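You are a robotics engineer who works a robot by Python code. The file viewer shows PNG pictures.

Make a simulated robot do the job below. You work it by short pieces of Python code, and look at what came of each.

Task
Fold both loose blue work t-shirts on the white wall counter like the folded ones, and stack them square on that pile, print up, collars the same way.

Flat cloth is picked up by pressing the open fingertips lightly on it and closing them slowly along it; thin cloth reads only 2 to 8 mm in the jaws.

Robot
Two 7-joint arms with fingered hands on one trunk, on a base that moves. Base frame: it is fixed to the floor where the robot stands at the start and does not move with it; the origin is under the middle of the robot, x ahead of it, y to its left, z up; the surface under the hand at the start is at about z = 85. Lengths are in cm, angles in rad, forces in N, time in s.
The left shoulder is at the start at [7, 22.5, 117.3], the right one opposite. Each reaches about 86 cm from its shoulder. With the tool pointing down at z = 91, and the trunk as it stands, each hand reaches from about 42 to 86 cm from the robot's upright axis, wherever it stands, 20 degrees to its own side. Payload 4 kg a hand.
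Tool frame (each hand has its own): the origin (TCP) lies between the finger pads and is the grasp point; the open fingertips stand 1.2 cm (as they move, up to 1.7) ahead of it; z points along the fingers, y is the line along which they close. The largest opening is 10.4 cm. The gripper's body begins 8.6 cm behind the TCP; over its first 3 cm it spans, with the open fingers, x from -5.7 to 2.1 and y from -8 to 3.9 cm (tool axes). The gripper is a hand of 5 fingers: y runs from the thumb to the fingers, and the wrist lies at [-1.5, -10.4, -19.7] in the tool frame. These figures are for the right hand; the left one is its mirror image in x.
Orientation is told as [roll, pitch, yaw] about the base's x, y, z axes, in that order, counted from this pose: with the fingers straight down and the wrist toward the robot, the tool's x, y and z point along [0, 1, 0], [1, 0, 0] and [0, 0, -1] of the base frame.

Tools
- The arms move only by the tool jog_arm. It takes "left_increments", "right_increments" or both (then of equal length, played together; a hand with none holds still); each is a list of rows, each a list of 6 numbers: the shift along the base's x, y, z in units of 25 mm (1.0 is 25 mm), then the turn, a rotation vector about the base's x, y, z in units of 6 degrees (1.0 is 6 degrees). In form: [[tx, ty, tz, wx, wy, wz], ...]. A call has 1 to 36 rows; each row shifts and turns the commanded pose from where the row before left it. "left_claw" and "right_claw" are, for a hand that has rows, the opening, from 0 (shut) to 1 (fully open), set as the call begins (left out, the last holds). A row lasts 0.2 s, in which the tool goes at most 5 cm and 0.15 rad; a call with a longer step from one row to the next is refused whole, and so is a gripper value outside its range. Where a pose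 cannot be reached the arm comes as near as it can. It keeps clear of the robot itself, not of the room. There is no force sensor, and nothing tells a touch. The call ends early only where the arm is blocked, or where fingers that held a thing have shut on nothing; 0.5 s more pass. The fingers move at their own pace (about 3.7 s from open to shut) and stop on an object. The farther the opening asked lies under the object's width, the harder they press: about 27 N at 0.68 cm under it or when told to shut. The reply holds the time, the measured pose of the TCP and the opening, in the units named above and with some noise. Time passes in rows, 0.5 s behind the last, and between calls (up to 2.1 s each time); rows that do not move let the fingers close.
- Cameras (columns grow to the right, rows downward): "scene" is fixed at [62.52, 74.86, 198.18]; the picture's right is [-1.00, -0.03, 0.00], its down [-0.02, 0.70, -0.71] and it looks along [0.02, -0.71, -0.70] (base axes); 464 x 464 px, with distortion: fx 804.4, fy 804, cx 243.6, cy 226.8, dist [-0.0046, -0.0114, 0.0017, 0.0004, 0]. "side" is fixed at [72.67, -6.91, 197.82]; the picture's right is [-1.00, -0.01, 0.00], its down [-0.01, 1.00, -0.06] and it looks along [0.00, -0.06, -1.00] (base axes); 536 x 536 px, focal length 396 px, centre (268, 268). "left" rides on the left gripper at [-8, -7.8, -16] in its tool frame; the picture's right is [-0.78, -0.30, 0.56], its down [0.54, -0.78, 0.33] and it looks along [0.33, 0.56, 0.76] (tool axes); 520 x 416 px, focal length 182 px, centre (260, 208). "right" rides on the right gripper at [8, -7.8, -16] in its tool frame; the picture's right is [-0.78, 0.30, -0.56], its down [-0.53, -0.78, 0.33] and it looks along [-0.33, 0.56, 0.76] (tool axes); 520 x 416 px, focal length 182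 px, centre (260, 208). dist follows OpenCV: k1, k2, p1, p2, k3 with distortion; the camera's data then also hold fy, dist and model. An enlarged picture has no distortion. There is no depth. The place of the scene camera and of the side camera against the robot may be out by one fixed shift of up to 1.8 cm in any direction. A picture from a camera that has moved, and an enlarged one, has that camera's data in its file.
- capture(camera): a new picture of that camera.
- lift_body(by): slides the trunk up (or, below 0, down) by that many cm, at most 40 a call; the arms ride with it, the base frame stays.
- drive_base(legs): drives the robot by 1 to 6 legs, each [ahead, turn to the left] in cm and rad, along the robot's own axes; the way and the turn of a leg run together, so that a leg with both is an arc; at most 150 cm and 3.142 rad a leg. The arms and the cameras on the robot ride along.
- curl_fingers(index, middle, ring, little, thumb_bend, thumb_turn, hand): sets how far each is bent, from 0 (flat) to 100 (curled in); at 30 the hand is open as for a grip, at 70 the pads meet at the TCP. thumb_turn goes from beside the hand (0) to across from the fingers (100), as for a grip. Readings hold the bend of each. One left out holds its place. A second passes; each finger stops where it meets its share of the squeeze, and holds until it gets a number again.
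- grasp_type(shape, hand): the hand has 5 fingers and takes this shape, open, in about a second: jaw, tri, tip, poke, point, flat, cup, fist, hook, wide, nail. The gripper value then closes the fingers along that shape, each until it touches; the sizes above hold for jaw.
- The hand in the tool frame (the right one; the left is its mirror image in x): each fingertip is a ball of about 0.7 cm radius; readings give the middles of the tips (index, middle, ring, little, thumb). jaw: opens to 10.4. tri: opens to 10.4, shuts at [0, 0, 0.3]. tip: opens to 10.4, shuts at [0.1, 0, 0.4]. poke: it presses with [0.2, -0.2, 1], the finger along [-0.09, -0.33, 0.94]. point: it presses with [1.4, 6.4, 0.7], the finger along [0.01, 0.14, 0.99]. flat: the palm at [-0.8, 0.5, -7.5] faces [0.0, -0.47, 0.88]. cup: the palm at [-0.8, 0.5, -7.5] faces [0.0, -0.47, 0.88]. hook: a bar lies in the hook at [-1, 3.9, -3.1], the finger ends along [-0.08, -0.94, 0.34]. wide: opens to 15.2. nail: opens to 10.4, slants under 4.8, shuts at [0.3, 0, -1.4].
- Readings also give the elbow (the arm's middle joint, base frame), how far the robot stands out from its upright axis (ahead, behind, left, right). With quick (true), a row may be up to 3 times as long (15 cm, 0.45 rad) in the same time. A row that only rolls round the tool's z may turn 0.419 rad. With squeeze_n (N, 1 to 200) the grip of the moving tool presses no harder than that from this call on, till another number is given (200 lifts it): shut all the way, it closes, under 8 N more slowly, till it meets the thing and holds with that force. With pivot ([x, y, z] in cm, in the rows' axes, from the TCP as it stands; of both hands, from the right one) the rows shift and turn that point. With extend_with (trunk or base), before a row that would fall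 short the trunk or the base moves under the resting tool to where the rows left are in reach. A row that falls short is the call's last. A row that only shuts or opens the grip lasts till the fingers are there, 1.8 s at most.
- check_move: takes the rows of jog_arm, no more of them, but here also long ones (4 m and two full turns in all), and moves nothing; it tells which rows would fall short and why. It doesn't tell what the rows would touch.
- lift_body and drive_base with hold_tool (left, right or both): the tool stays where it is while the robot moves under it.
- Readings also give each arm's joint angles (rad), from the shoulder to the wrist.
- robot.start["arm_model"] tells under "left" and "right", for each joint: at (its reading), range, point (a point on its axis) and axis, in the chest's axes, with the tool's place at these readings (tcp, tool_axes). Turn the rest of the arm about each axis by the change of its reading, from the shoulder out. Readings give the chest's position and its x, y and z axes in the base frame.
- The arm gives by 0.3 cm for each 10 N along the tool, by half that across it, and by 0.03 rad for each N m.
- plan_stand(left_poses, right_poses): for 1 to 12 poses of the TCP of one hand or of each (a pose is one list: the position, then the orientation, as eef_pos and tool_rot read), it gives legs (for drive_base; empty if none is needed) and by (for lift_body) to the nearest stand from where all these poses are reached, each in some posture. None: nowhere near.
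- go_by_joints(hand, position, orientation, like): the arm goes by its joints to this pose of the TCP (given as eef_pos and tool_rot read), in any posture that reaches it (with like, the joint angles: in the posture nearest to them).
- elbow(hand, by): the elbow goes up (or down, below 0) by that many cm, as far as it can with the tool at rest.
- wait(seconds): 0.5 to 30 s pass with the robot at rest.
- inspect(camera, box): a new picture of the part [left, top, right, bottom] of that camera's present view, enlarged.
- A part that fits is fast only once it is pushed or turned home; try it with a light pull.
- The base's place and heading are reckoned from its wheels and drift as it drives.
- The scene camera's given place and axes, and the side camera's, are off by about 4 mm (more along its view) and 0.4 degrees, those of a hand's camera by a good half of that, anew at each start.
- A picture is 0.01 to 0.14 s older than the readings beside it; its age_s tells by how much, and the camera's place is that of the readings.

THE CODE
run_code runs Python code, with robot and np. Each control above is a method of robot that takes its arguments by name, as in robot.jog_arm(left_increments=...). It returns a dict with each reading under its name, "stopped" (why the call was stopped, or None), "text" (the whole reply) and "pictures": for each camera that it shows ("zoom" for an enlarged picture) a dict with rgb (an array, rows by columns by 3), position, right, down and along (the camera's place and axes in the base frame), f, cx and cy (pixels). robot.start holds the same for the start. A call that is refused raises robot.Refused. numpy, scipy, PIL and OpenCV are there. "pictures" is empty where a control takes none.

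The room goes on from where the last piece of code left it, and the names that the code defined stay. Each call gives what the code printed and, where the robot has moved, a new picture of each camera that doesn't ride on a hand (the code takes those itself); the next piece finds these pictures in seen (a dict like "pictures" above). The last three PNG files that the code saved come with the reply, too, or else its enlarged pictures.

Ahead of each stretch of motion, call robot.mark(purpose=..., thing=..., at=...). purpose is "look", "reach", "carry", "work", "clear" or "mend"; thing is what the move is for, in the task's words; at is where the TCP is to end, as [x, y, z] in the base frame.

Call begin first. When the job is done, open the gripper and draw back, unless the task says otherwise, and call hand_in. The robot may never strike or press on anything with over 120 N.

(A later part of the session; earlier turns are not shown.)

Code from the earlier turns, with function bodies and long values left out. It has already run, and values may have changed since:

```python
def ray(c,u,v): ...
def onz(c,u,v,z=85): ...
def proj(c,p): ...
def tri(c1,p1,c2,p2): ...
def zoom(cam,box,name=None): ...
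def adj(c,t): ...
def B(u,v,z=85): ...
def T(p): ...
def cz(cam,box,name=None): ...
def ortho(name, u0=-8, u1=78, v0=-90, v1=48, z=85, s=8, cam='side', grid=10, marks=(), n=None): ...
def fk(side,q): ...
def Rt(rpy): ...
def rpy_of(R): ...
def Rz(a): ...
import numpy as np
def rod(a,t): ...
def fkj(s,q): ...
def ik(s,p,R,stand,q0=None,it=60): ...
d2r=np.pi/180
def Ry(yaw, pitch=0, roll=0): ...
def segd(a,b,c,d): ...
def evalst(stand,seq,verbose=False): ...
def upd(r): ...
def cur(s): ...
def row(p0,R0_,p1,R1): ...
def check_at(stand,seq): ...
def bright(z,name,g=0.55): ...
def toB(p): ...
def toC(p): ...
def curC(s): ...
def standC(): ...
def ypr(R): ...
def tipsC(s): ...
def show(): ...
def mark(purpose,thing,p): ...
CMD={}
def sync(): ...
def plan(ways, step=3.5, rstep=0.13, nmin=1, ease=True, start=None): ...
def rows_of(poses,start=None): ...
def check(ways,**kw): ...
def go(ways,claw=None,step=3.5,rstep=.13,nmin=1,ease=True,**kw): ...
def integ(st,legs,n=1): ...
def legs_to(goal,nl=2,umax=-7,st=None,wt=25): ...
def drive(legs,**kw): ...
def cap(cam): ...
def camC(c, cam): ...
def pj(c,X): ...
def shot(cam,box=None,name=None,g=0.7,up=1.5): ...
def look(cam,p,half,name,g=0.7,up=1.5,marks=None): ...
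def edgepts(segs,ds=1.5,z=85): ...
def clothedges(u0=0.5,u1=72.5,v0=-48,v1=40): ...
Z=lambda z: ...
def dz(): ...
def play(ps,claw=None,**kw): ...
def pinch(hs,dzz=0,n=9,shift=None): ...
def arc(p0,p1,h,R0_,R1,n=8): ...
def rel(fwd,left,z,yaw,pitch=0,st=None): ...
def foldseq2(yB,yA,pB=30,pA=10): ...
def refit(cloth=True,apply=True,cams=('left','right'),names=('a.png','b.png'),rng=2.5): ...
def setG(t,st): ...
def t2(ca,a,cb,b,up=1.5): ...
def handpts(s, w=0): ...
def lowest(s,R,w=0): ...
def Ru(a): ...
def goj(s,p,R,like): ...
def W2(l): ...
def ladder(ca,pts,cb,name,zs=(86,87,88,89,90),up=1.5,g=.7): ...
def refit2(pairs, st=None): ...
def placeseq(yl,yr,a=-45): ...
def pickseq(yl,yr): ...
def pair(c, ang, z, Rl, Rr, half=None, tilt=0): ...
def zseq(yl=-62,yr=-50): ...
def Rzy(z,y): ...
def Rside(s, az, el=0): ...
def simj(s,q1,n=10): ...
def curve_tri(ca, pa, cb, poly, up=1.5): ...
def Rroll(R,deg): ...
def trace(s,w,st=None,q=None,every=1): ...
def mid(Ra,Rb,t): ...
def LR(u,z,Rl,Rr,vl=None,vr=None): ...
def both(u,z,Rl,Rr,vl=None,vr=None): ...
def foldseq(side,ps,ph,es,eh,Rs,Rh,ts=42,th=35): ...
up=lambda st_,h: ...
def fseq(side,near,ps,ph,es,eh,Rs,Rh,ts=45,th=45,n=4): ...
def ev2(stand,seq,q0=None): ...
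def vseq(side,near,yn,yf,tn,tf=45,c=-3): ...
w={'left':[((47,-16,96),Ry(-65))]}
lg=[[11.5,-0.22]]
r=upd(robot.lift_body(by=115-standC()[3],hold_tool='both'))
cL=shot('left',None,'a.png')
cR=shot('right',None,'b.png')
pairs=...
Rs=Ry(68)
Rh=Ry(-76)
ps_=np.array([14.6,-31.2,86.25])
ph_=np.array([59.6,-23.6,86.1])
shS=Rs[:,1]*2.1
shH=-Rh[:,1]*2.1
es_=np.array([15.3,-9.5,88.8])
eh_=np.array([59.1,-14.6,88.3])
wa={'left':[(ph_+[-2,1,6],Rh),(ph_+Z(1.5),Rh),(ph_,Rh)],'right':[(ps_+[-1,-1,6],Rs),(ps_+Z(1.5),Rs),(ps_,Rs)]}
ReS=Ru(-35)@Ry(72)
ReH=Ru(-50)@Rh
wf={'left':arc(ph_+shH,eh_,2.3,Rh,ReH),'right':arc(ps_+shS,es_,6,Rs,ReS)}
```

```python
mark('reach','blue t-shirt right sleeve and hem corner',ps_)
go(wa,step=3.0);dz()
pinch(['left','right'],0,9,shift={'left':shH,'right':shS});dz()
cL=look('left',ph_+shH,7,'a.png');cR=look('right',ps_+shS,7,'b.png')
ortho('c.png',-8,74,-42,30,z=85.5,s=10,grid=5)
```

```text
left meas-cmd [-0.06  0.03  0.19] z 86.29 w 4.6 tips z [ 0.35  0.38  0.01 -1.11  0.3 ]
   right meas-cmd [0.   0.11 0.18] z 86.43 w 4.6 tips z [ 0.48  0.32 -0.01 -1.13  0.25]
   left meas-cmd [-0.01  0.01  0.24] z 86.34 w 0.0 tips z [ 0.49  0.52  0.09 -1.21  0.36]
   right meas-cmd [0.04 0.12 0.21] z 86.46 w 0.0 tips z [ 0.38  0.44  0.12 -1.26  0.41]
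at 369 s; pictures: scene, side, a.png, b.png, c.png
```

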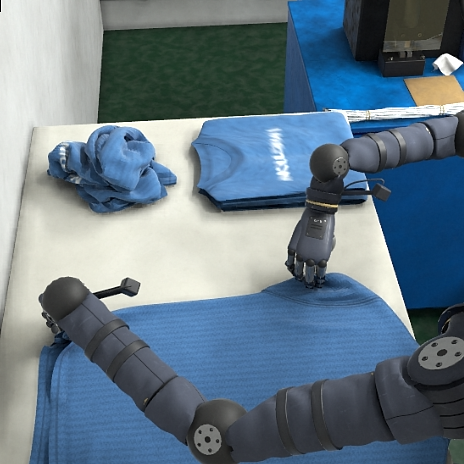

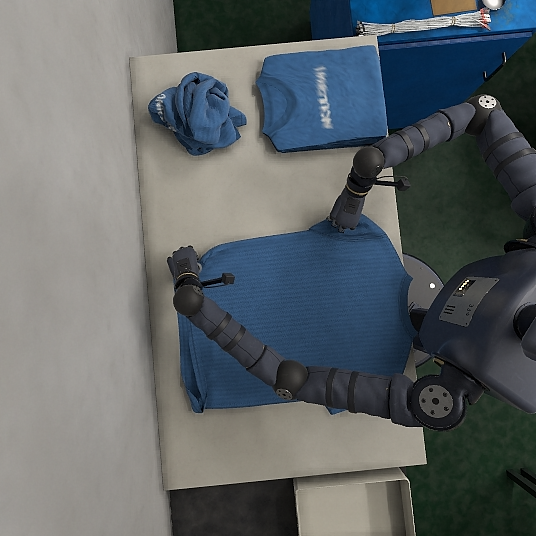

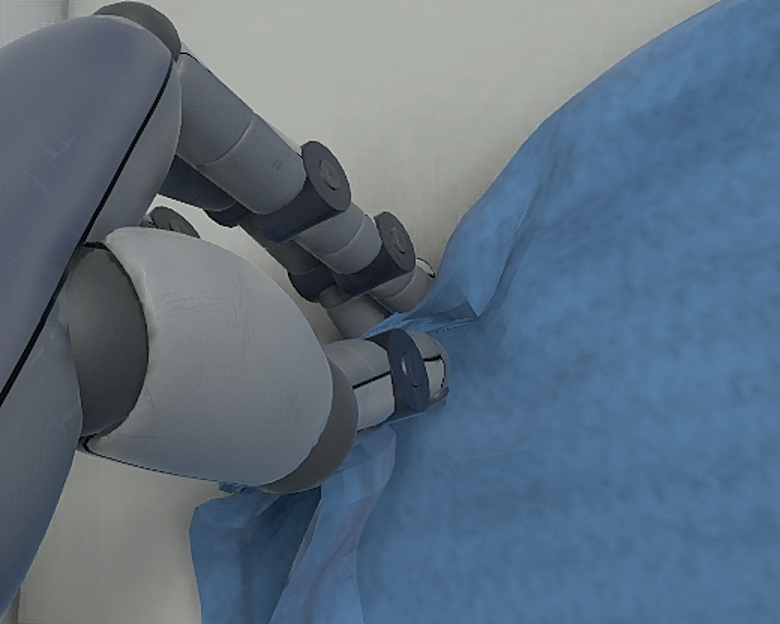

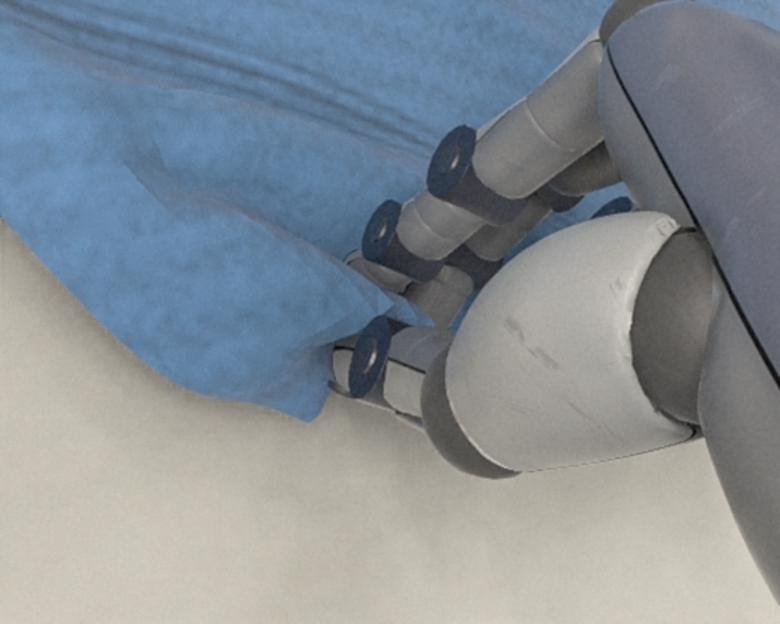

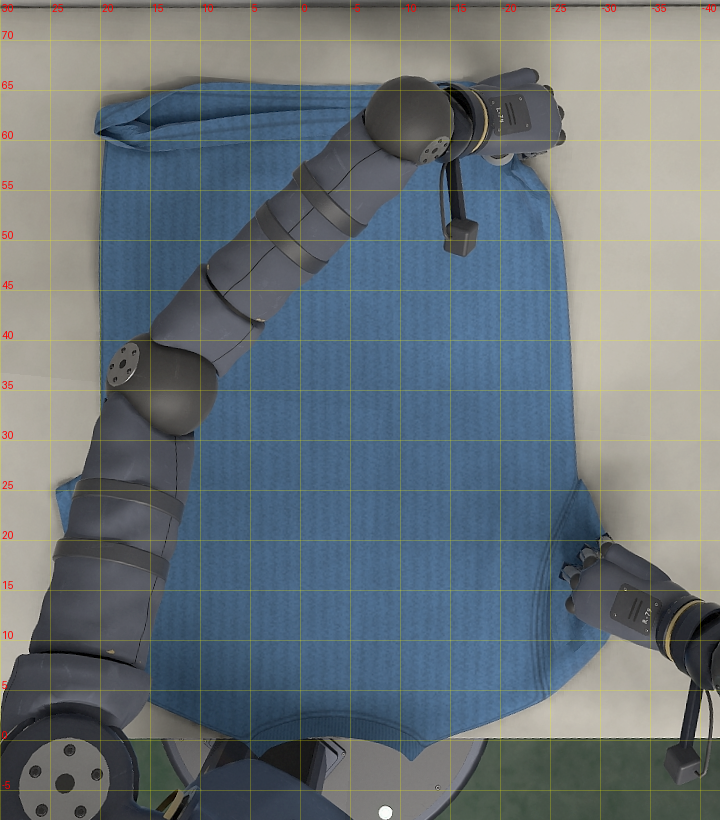

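```python
wf={'left':arc(CMD['left'][0],eh_,2.3,Rh,ReH),'right':arc(CMD['right'][0],es_,6,Rs,ReS)}
t=check(wf);print(t)
if 'every row' in t:
    mark('work','blue t-shirt: fold the right side',es_)
    go(wf,step=2.5,rstep=0.1);show()
    cL=shot('left',None,'a.png');cR=shot('right',None,'b.png')
    ortho('c.png',-8,74,-42,30,z=85.8,s=10,grid=5)
```

```text
every row is in reach
t 373.2 stopped None stand [-12.96   2.51 -41.08 115.08]
  left [ 58.91 -14.61  88.46] [-69.1   48.01 -15.53] w 0.0 q [0.475, 0.55, 0.099, 1.115, 1.854, -1.037, -1.208]
  right [15.19 -9.46 88.74] [ 68.41 -32.72 -12.38] w 0.0 q [1.421, -0.087, -1.614, 1.974, 1.241, -1.546, 0.03]
at 373 s; pictures: scene, side, a.png, b.png, c.png
```

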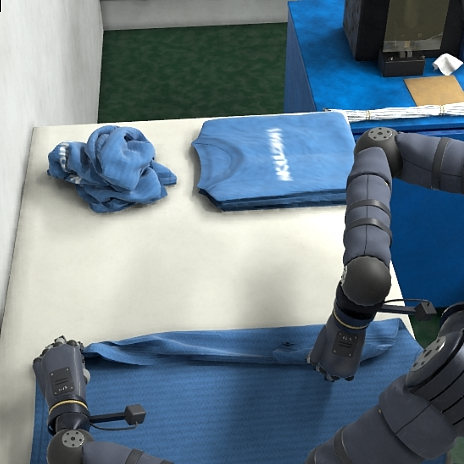

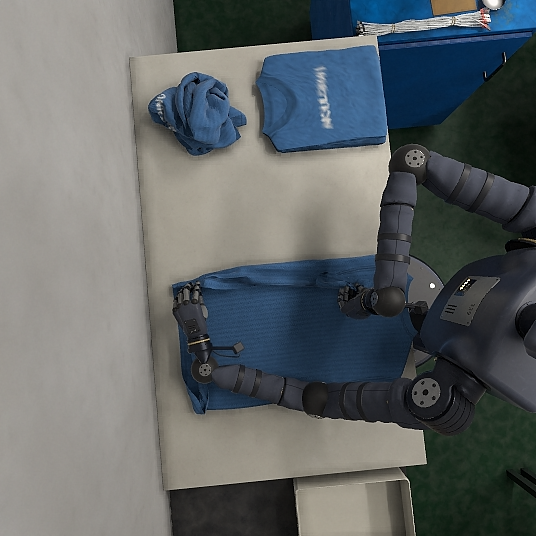

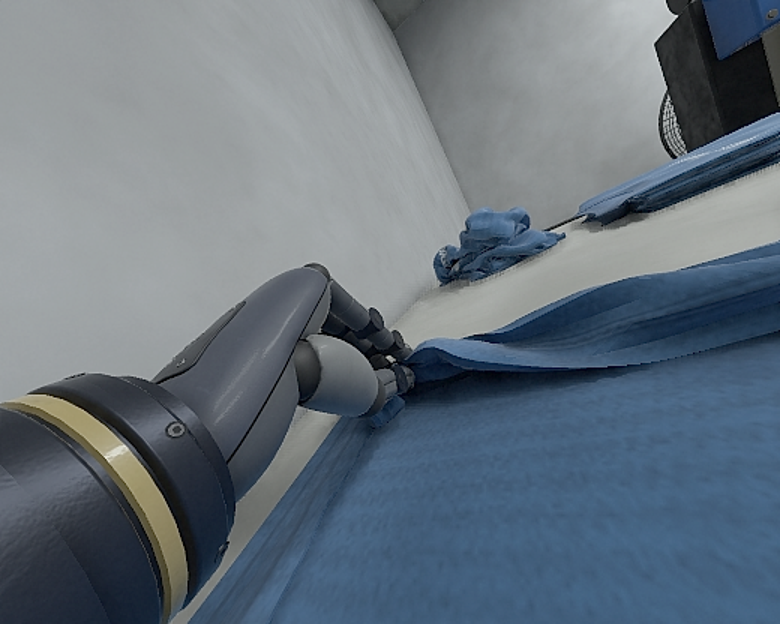

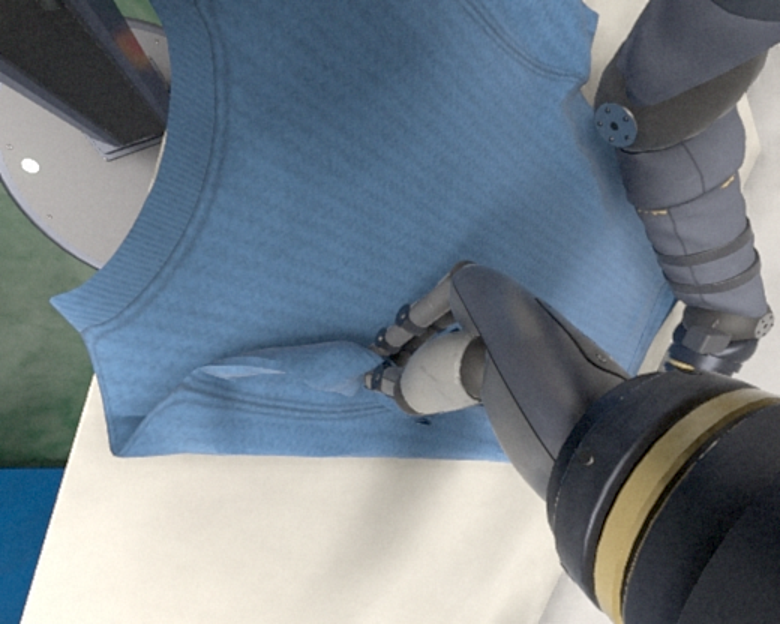

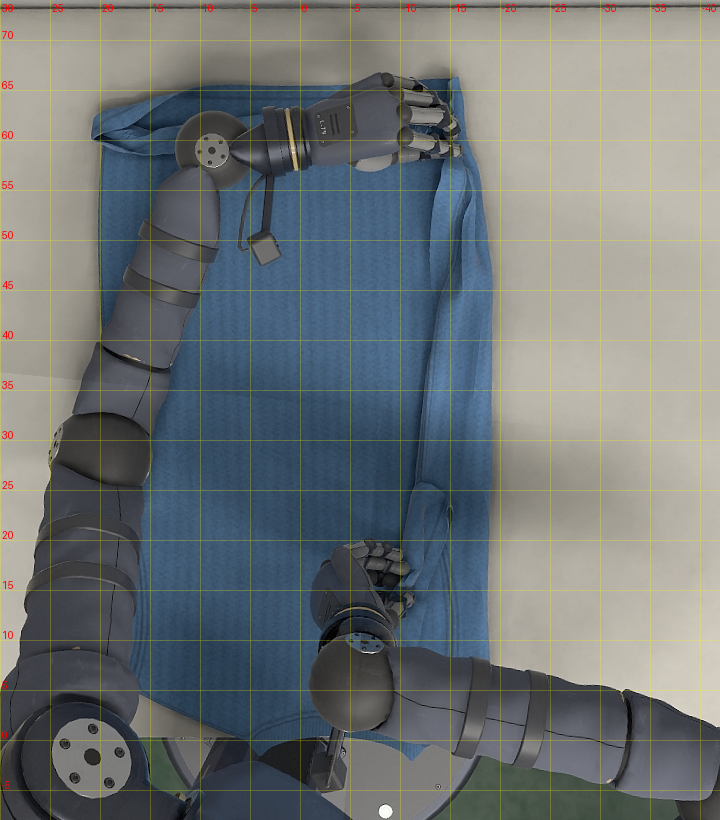

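```python
w={'left':[((59.3,-12.6,88.3),ReH)],'right':[((15.0,-6.0,88.7),Ru(-42)@Ry(72))]}
t=check(w);print(t)
if 'every row' in t:
    go(w,step=1.2,nmin=4);show()
    cL=shot('left',None,'a.png');cR=shot('right',None,'b.png')
    ortho('c.png',-8,74,-32,30,z=85.8,s=10,grid=5)
```

```text
every row is in reach
t 375.2 stopped None stand [-12.97   2.52 -41.08 114.89]
  left [ 59.18 -12.49  88.13] [-69.1   47.78 -15.58] w 0.0 q [0.456, 0.576, 0.131, 1.103, 1.878, -1.075, -1.225]
  right [14.96 -5.82 88.69] [ 66.18 -39.3  -16.21] w 0.0 q [1.393, -0.281, -1.634, 1.88, 1.197, -1.696, 0.101]
at 375 s; pictures: scene, side, a.png, b.png, c.png
```

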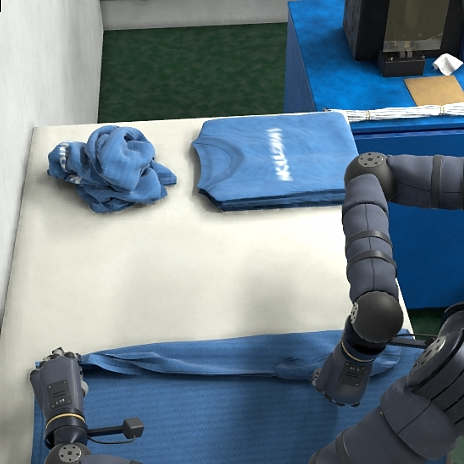

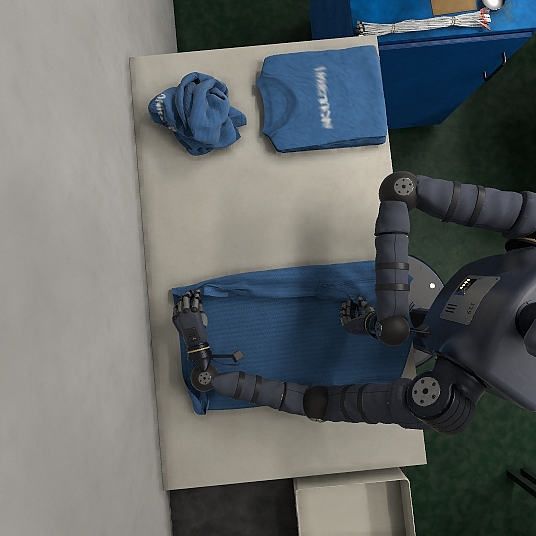

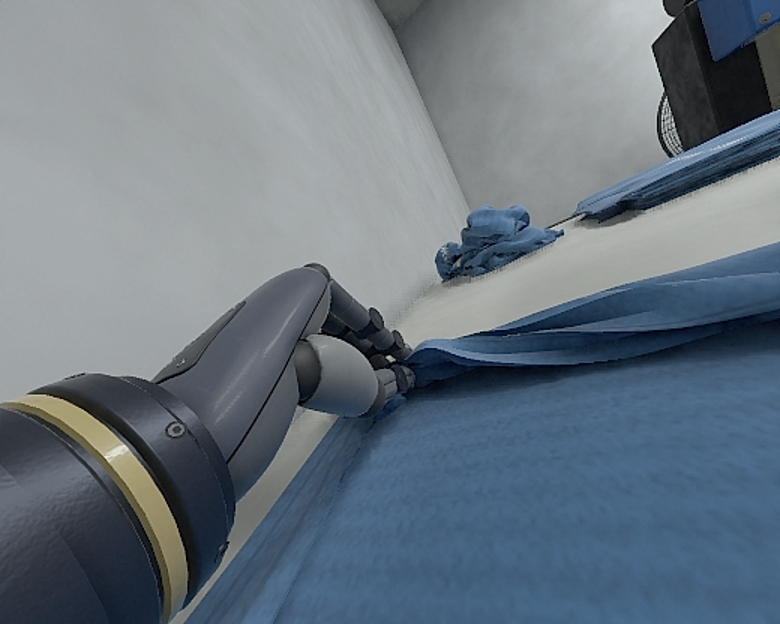

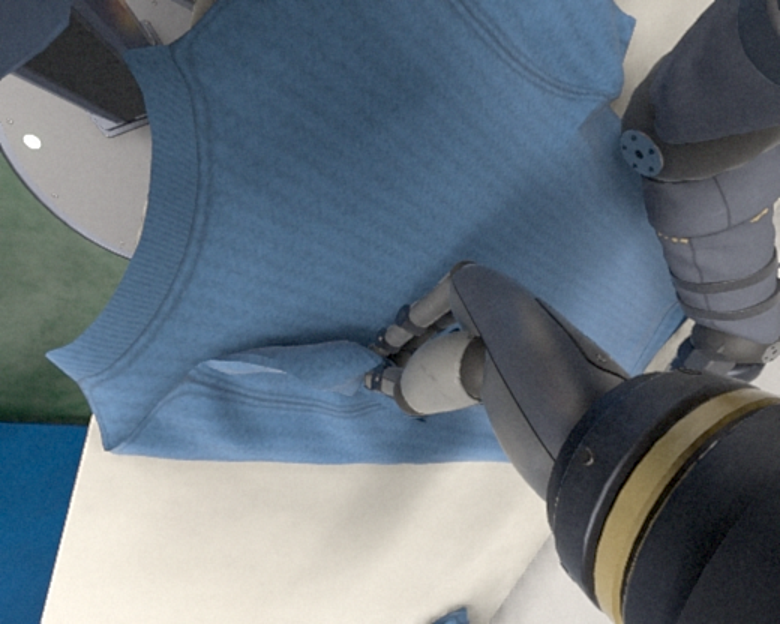

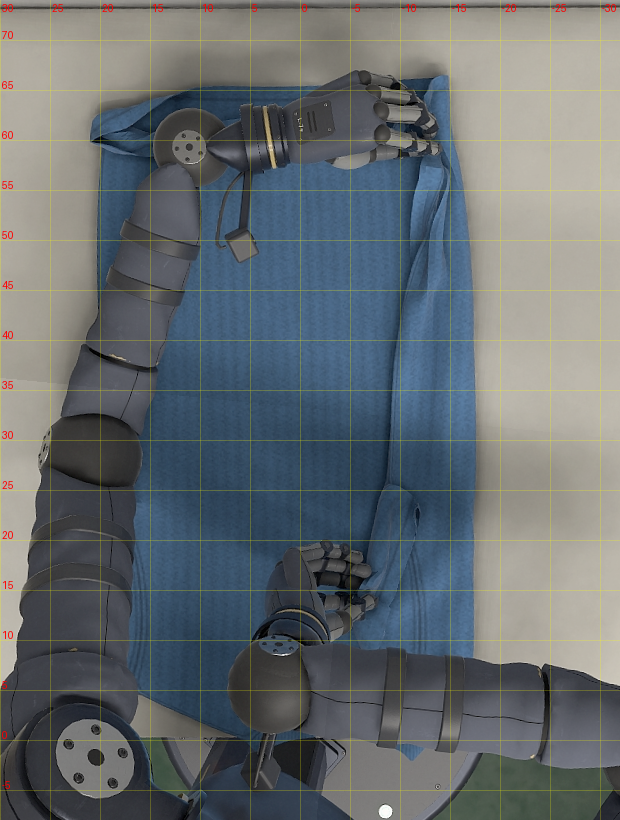

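```python
mark('clear','blue t-shirt',(55,0,99))
pl,Rl=CMD['left'];pr,Rr=CMD['right']
ps={'left':[(pl+np.array([0,0.12*k,0.15*k]),Rl) for k in range(1,6)],'right':[(pr+np.array([0,0.1*k,0.08*k]),Rr) for k in range(1,6)]}
w={'left':[(pl+[0,5,1.8],Rl),((56,1,97),Ru(-30)@Rh)],'right':[(pr+[0.5,3,1.5],Ru(-30)@Ry(68)),((19,-2,97),Ry(50))]}
t=check({s:[ps[s][-1]]+w[s] for s in w});print(t)
if 'every row' in t:
    play(ps,claw={'left':3.6,'right':3.6})
    go(w,step=2.5);show()
    cL=shot('left',None,'a.png');cR=shot('right',None,'b.png')
    ortho('c.png',-8,74,-32,30,z=85.8,s=10,grid=5)
```

```text
every row is in reach
t 380.1 stopped None stand [-12.97   2.51 -41.08 114.98]
  left [55.97  0.99 96.91] [-73.91  29.11  -7.79] w 3.88 q [0.159, 1.014, 0.274, 1.543, 1.838, -1.155, -0.766]
  right [18.93 -1.94 96.87] [50.08 -0.17 -0.  ] w 3.6 q [1.459, 0.026, -1.436, 2.035, 1.265, -1.148, 0.445]
at 380 s; pictures: scene, side, a.png, b.png, c.png
```

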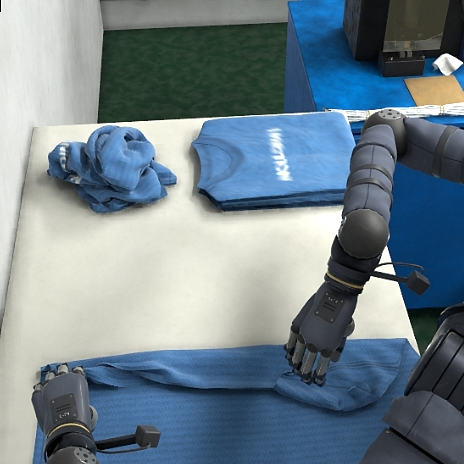

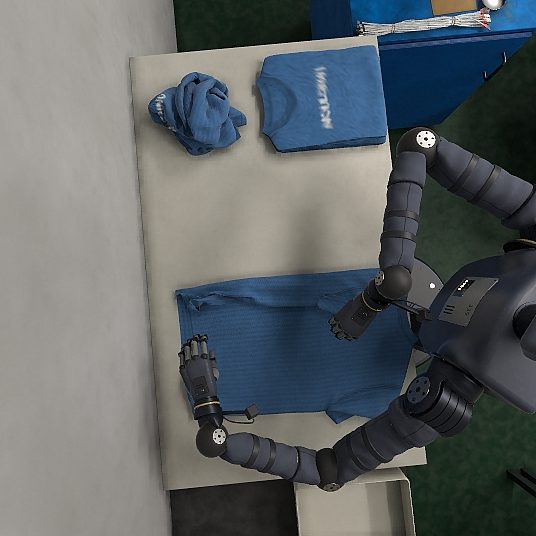

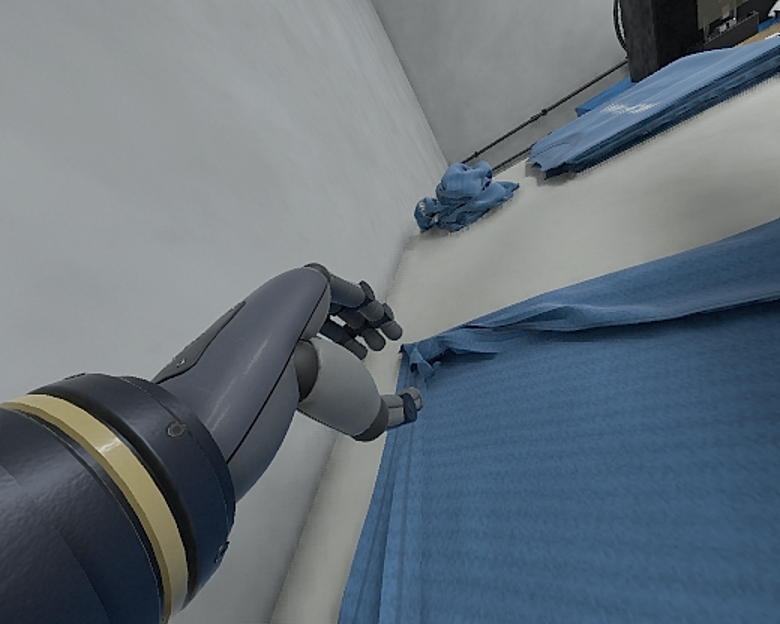

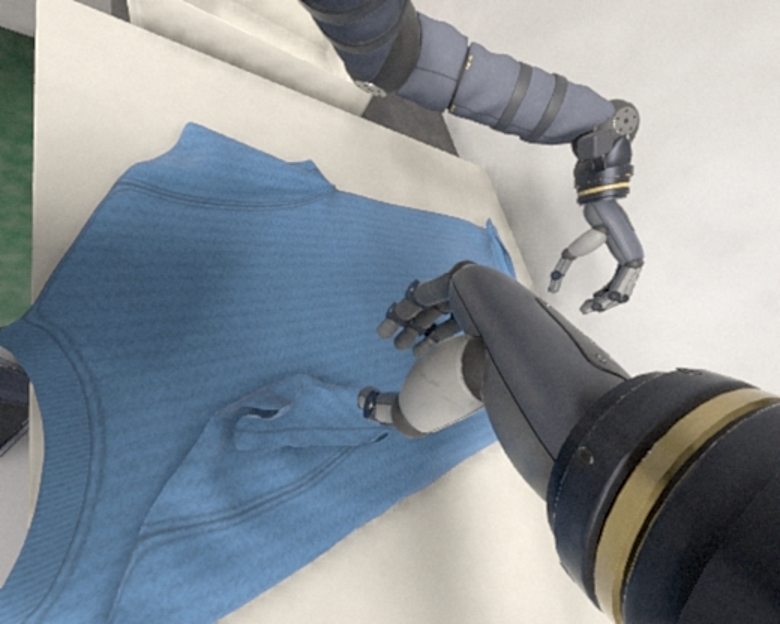

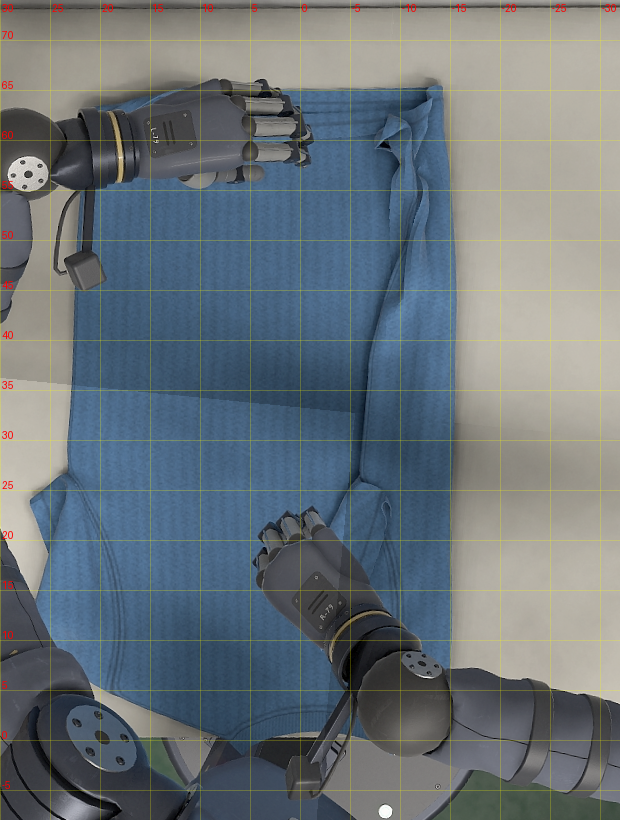

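```python
ortho('a.png',38,70,-20,2,z=86,s=24,grid=2)
cS=look('scene',(54,-10,86),13,'b.png')
cR=look('right',(14,-6,86),12,'c.png')
```

```text
at 380 s; pictures: a.png, b.png, c.png
```

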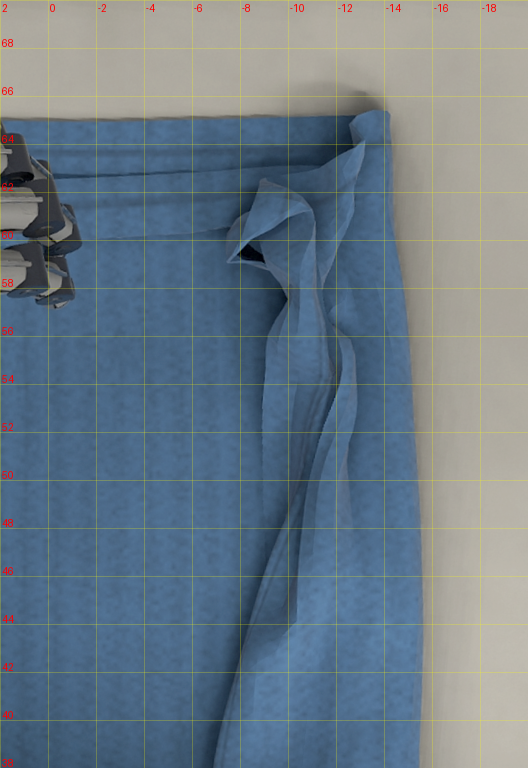

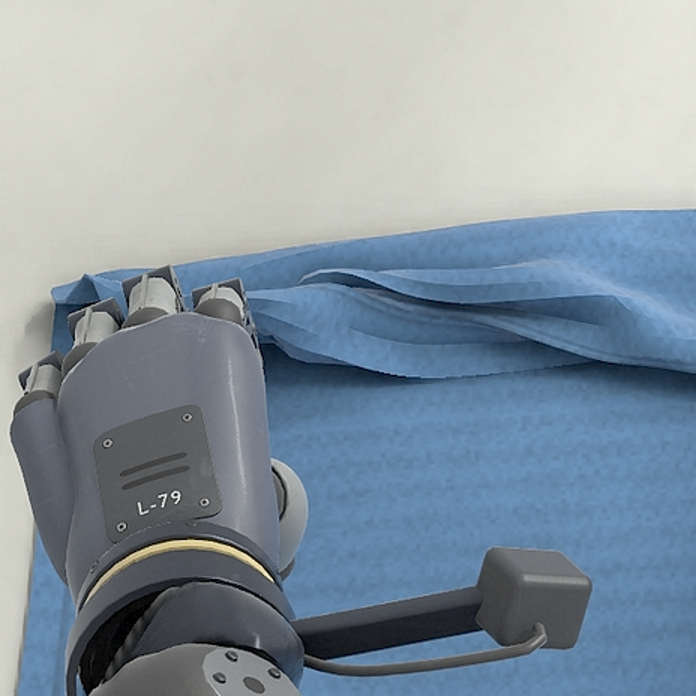

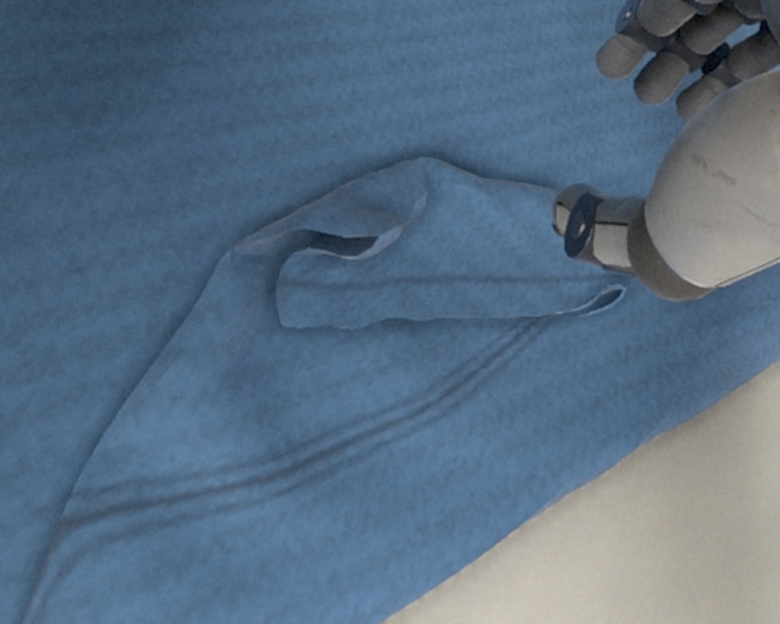

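```python
cL=look('left',(60,-9,87),6,'a.png',g=0.55)
cO=look('side',(60,-9,87),6,'b.png',g=0.6)
cR=look('right',(61,22,87),7,'c.png',g=0.7)
```

```text
at 380 s; pictures: a.png, b.png, c.png
```

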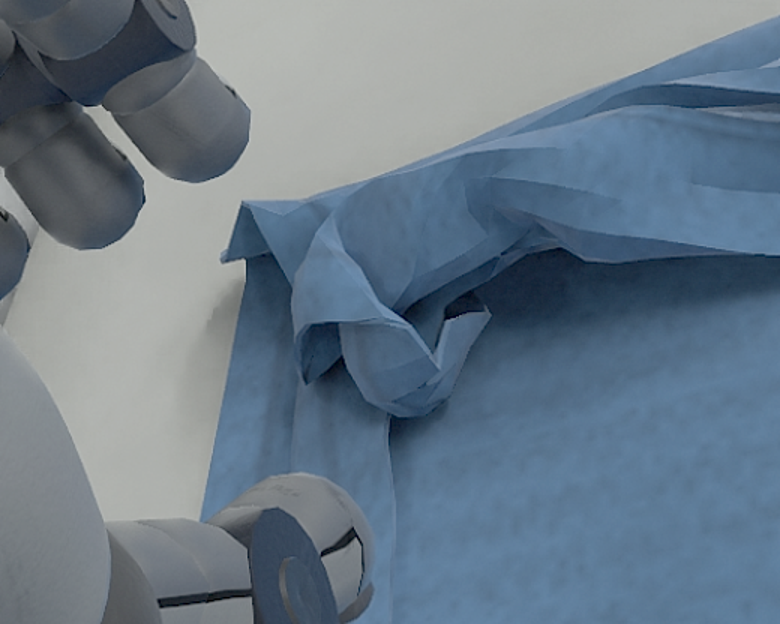

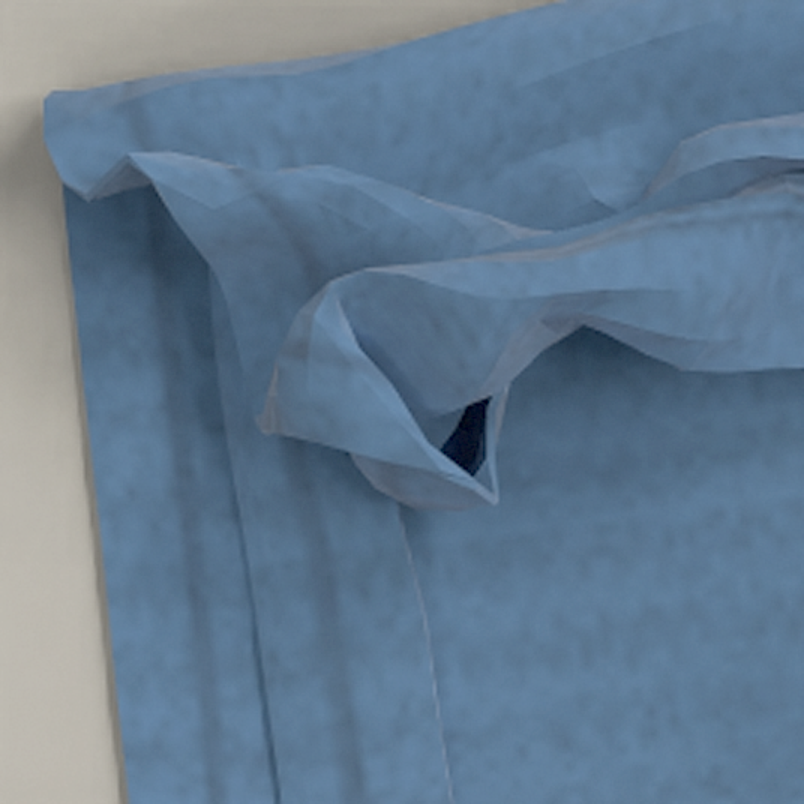

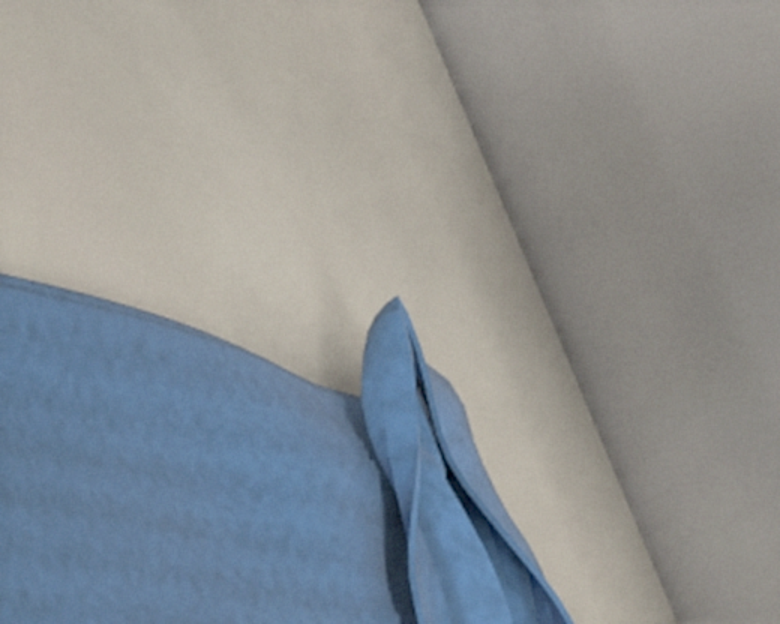

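```python
Rk=Ry(-25,12);Ra=Ry(50,0)
w0={'left':[((50,-9,93),Rk),((48.5,-11,88.5),Rk),((49.5,-11,87.0),Rk)],'right':[((16,-4.5,93),Ra),((15.5,-5,89),Ra),((15.5,-5,86.85),Ra)]}
w1={'left':[((57,-10.3,87.0),Rk),((65,-8.3,86.95),Rk)]}
w2={'left':[((65.5,-7.5,90),Rk),((60,6,93),Ry(-10,14)),((56,19.6,90),Ry(0,15))]}
t=check({'left':w0['left']+w1['left']+w2['left']+[((56.5,19.6,86.75),Ry(0,15)),((67,20.3,86.7),Ry(0,15))]});print(t,check(w0))
if 'every row' in t:
    mark('work','blue t-shirt: smooth the hem corner',(65,-8.3,87))
    go(w0,claw={'left':0,'right':0},step=2.0);dz()
    go(w1,step=2.0);dz()
    go(w2)
    ortho('a.png',-8,74,-32,30,z=85.8,s=10,grid=5)
    cS=look('scene',(54,-10,86),13,'b.png')
    cL=shot('left',None,'c.png')
```

```text
every row is in reach every row is in reach
   left meas-cmd [-0.07 -0.02 -0.1 ] z 86.9 w 0.0 tips z [ 0.46  0.29 -0.01 -1.21 -0.07]
   right meas-cmd [-0.06  0.09 -0.04] z 86.81 w 0.0 tips z [ 0.43  0.38  0.01 -1.18  0.23]
   left meas-cmd [-0.07 -0.03 -0.08] z 86.87 w 0.0 tips z [ 0.49  0.33 -0.01 -1.21 -0.07]
   right meas-cmd [-0.08  0.1  -0.04] z 86.81 w 0.0 tips z [ 0.43  0.38 -0.03 -1.18  0.13]
at 388 s; pictures: scene, side, a.png, b.png, c.png
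```

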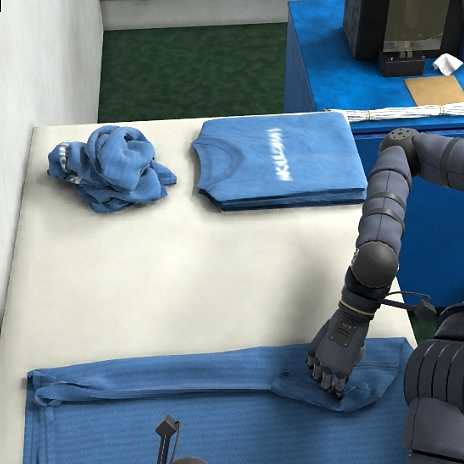

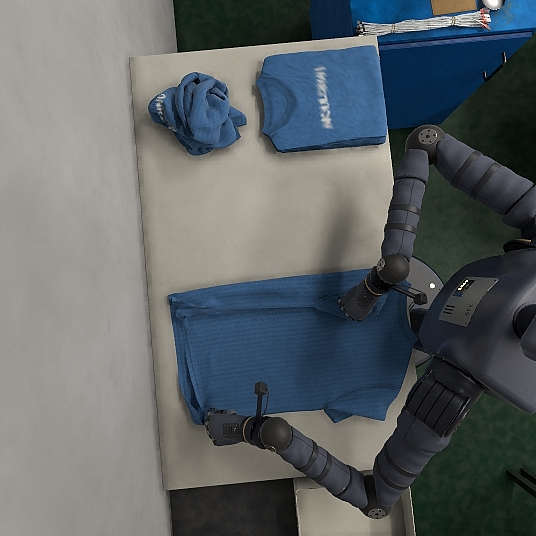

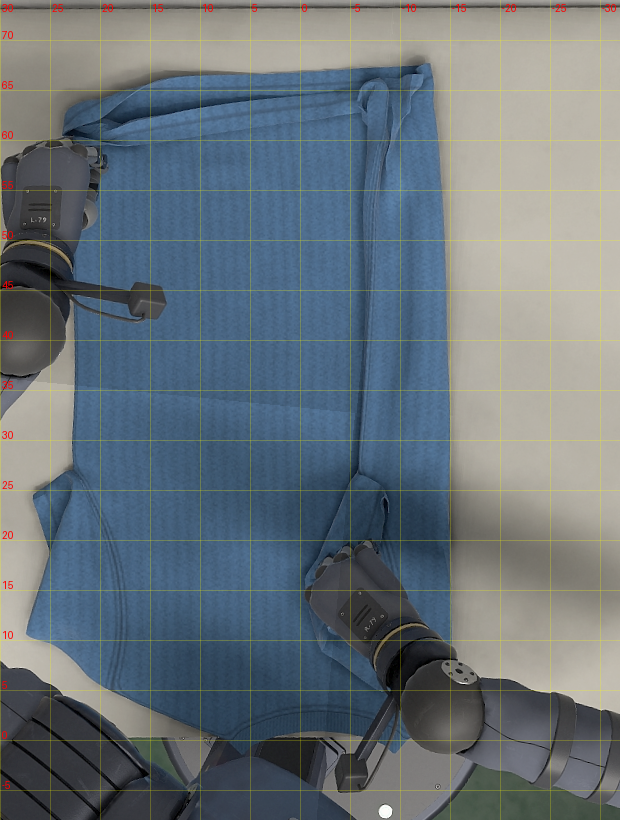

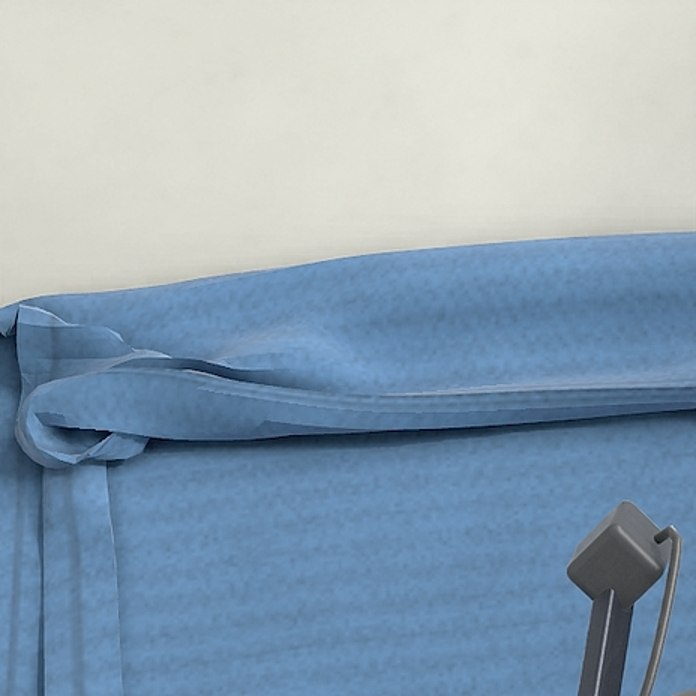

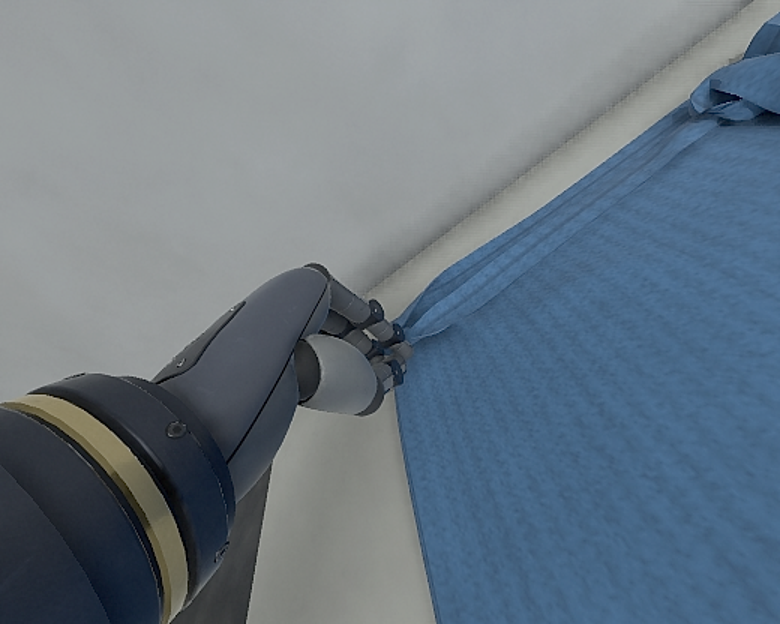

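```python
Rk=Ry(0,15)
w0={'left':[((56,21,88),Rk),((56.6,21,86.75),Rk)],'right':[((15.5,-5,86.6),Ra),((15.5,-5,86.5),Ra)]}
w1={'left':[((67.3,21.6,86.7),Rk),((67.3,21.6,87),Rk),((64,19,93),Rk)]}
t=check({'left':w0['left']+w1['left']});print(t)
if 'every row' in t:
    mark('work','blue t-shirt: smooth the hem corner',(67.3,21.6,86.7))
    go(w0,step=2.0);dz()
    go({'left':w1['left'][:1]},step=2.0);dz()
    go({'left':[((67,21.4,89),Rk),((56,14,98),Ry(-20,10))],'right':[((15.5,-5,89),Ra),((18,-9,98),Ry(35))]})
    ortho('a.png',-8,74,-32,40,z=85.8,s=10,grid=5)
    cL=look('left',(63,20,86),10,'b.png');cR=shot('right',None,'c.png')
```

```text
every row is in reach
   left meas-cmd [-0.1   0.02 -0.1 ] z 86.65 w 0.0 tips z [ 0.4   0.25 -0.04 -1.21 -0.11]
   right meas-cmd [-0.05  0.11  0.16] z 86.66 w 0.0 tips z [ 0.43  0.24 -0.03 -1.18  0.1 ]
   left meas-cmd [-0.07 -0.02 -0.11] z 86.59 w 0.0 tips z [ 0.4   0.26 -0.03 -1.23 -0.16]
   right meas-cmd [-0.04  0.11  0.16] z 86.66 w 0.0 tips z [ 0.43  0.24 -0.03 -1.18  0.1 ]
at 393 s; pictures: scene, side, a.png, b.png, c.png
```

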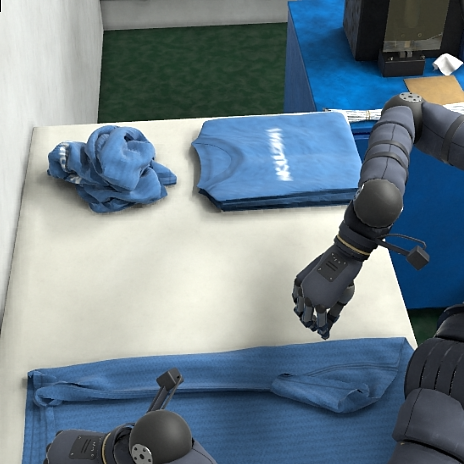

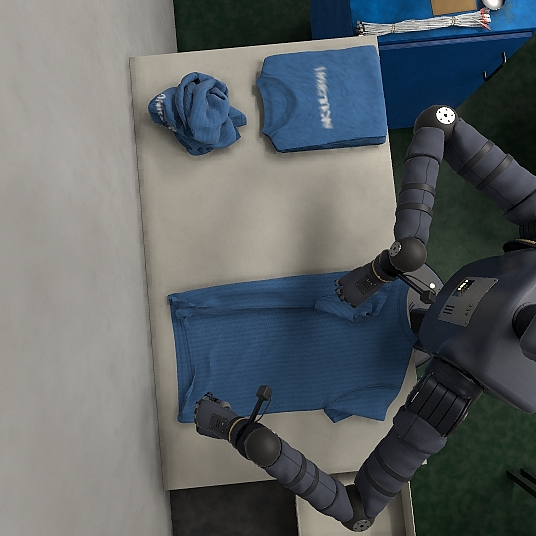

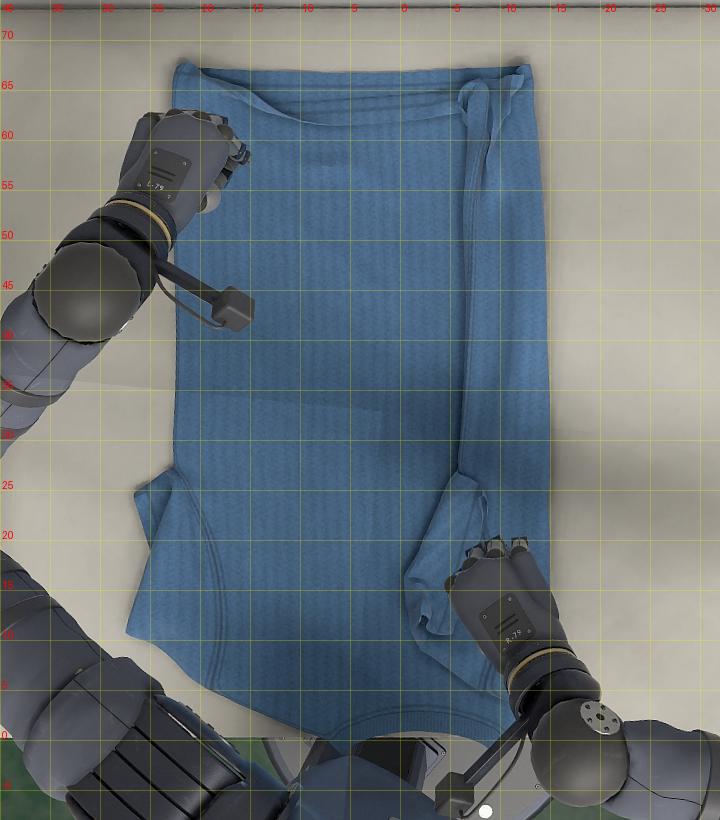

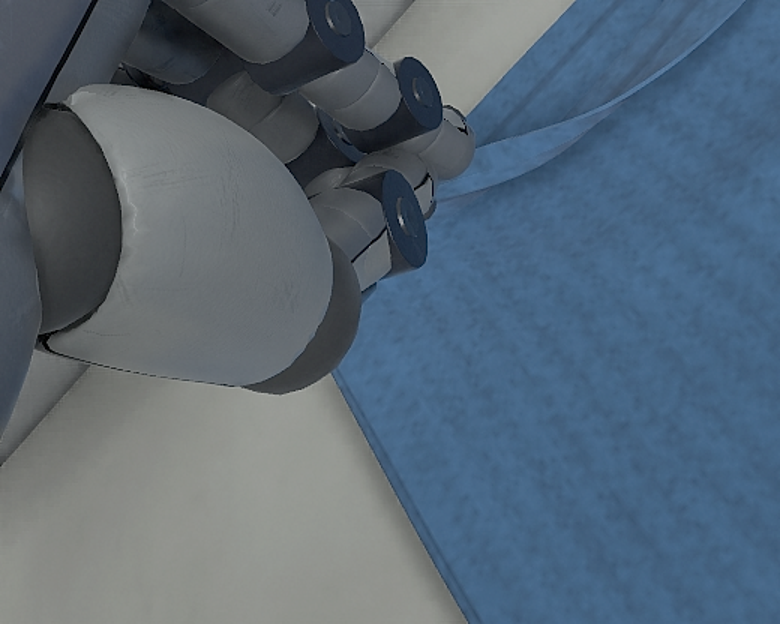

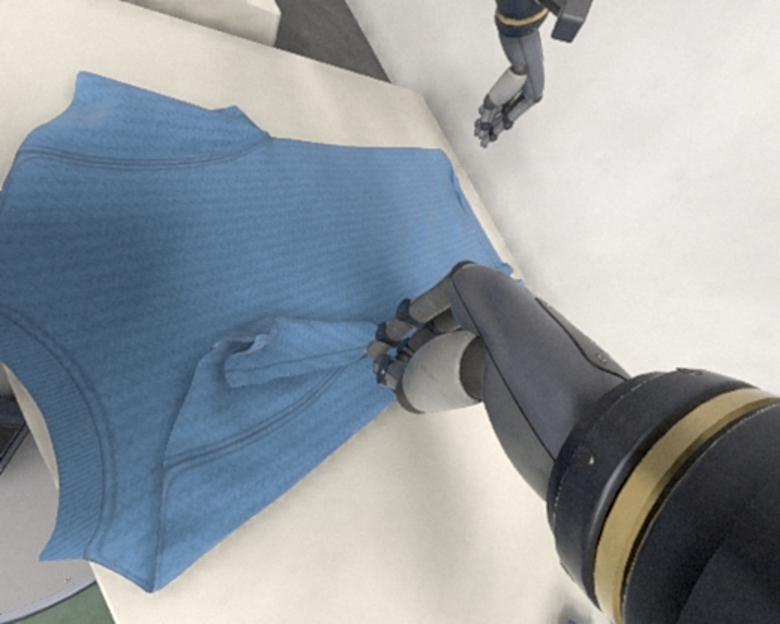

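```python
s0=standC();sqL=vseq('left','left',-68,76,40,50,c=-1.8)
cands=[]
for f in (0,3,5.5):
  for t1 in (1.4,1.55,1.7,1.85):
    for b in (0,4,7,10):
      for t2_ in (0,-0.15,-0.3):
        lg=[[f,0],[0,t1],[-b,t2_]];tr=integ(s0,np.array(lg,float));e=tr[-1]
        r_=ev2((*e[:3],115),sqL,{'right':np.array([1.0,.8,-.8,1.4,1,-1,.2]),'left':np.array([1.2,.6,-1.4,1.8,1.3,-1.1,0])})
        if r_ and r_[3]>-0.33 and r_[2]<63.2 and r_[0]>19 and r_[1]>25:cands.append((round(b+f+25*(t1+abs(t2_)),1),lg,np.round(e,2),r_))
cands.sort(key=lambda c:c[0])
for c in cands[:8]:print(c,check_at((*c[2][:3],115),[up(sqL[0],8)]+sqL)[:200])
```

```text
at 393 s; pictures: none, as the robot has not moved
```

```python
for s4 in [(-13,-7.5,41,115),(-13,-9,45,115),(-12,-7,45,115),(-11,-9,45,115)]:
    s4=(s4[0],s4[1],s4[2]*d2r,s4[3])
    print(np.round(s4,2),ev2(s4,sqL),ev2(s4,sqL,{'right':np.array([1.0,.8,-.8,1.4,1,-1,.2]),'left':np.array([1.2,.6,-1.4,1.8,1.3,-1.1,0])}),np.round(evalst(s4,sqL),1))
evalst((-13,-7.5,41*d2r,115),sqL,True)
print(check_at((-13,-7.5,41*d2r,115),[up(sqL[0],8)]+sqL))
```

```text
[-13.    -7.5    0.72 115.  ] None [15.59, 24.55, 61.44, -0.31, 0.8] [7.6 0.  0.  0. ]
[-13.    -9.     0.79 115.  ] None [15.57, 24.71, 60.78, -0.32, 0.88] [6.9 0.  0.  0. ]
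[-12.    -7.     0.79 115.  ] None [13.83, 23.46, 59.01, -0.34, 0.95] [6.3 0.  0.  0. ]
[-11.    -9.     0.79 115.  ] None [15.23, 22.73, 59.06, -0.31, 0.92] [5.9 0.  0.  0. ]
left 0.0 [ 1.02  0.7  -1.16  1.87  1.67 -1.3  -0.87] elb [ 30.02  42.28 -13.06] wr [46.65 16.35 -8.97]
right 7.65 [ 1.84  0.63 -2.43  1.19 -1.43  0.3  -2.94] elb [ 32.57 -43.3    2.45] wr [ 60.27 -34.72  -8.7 ]
left 0.01 [ 1.34  0.3  -1.29  2.15  1.41 -1.53 -0.15] elb [38.37 30.33 -6.82] wr [33.28  0.99  2.04]
right 0.01 [ 1.8   0.83 -2.49  1.08 -2.67 -0.58 -1.71] elb [ 30.   -45.94   3.75] wr [ 57.01 -47.1  -11.56]
left 0.04 [ 1.37 -0.3  -1.64  1.94  1.16 -1.7   0.23] elb [37.33 10.94 -6.2 ] wr [ 19.71 -14.6   -4.8 ]
right 0.0 [ 1.37  1.03 -2.09  0.97 -2.38 -0.96 -2.12] elb [ 24.83 -49.94  -4.7 ] wr [ 49.79 -55.41 -22.36]
every row is in reach
at 393 s; pictures: scene, side
```

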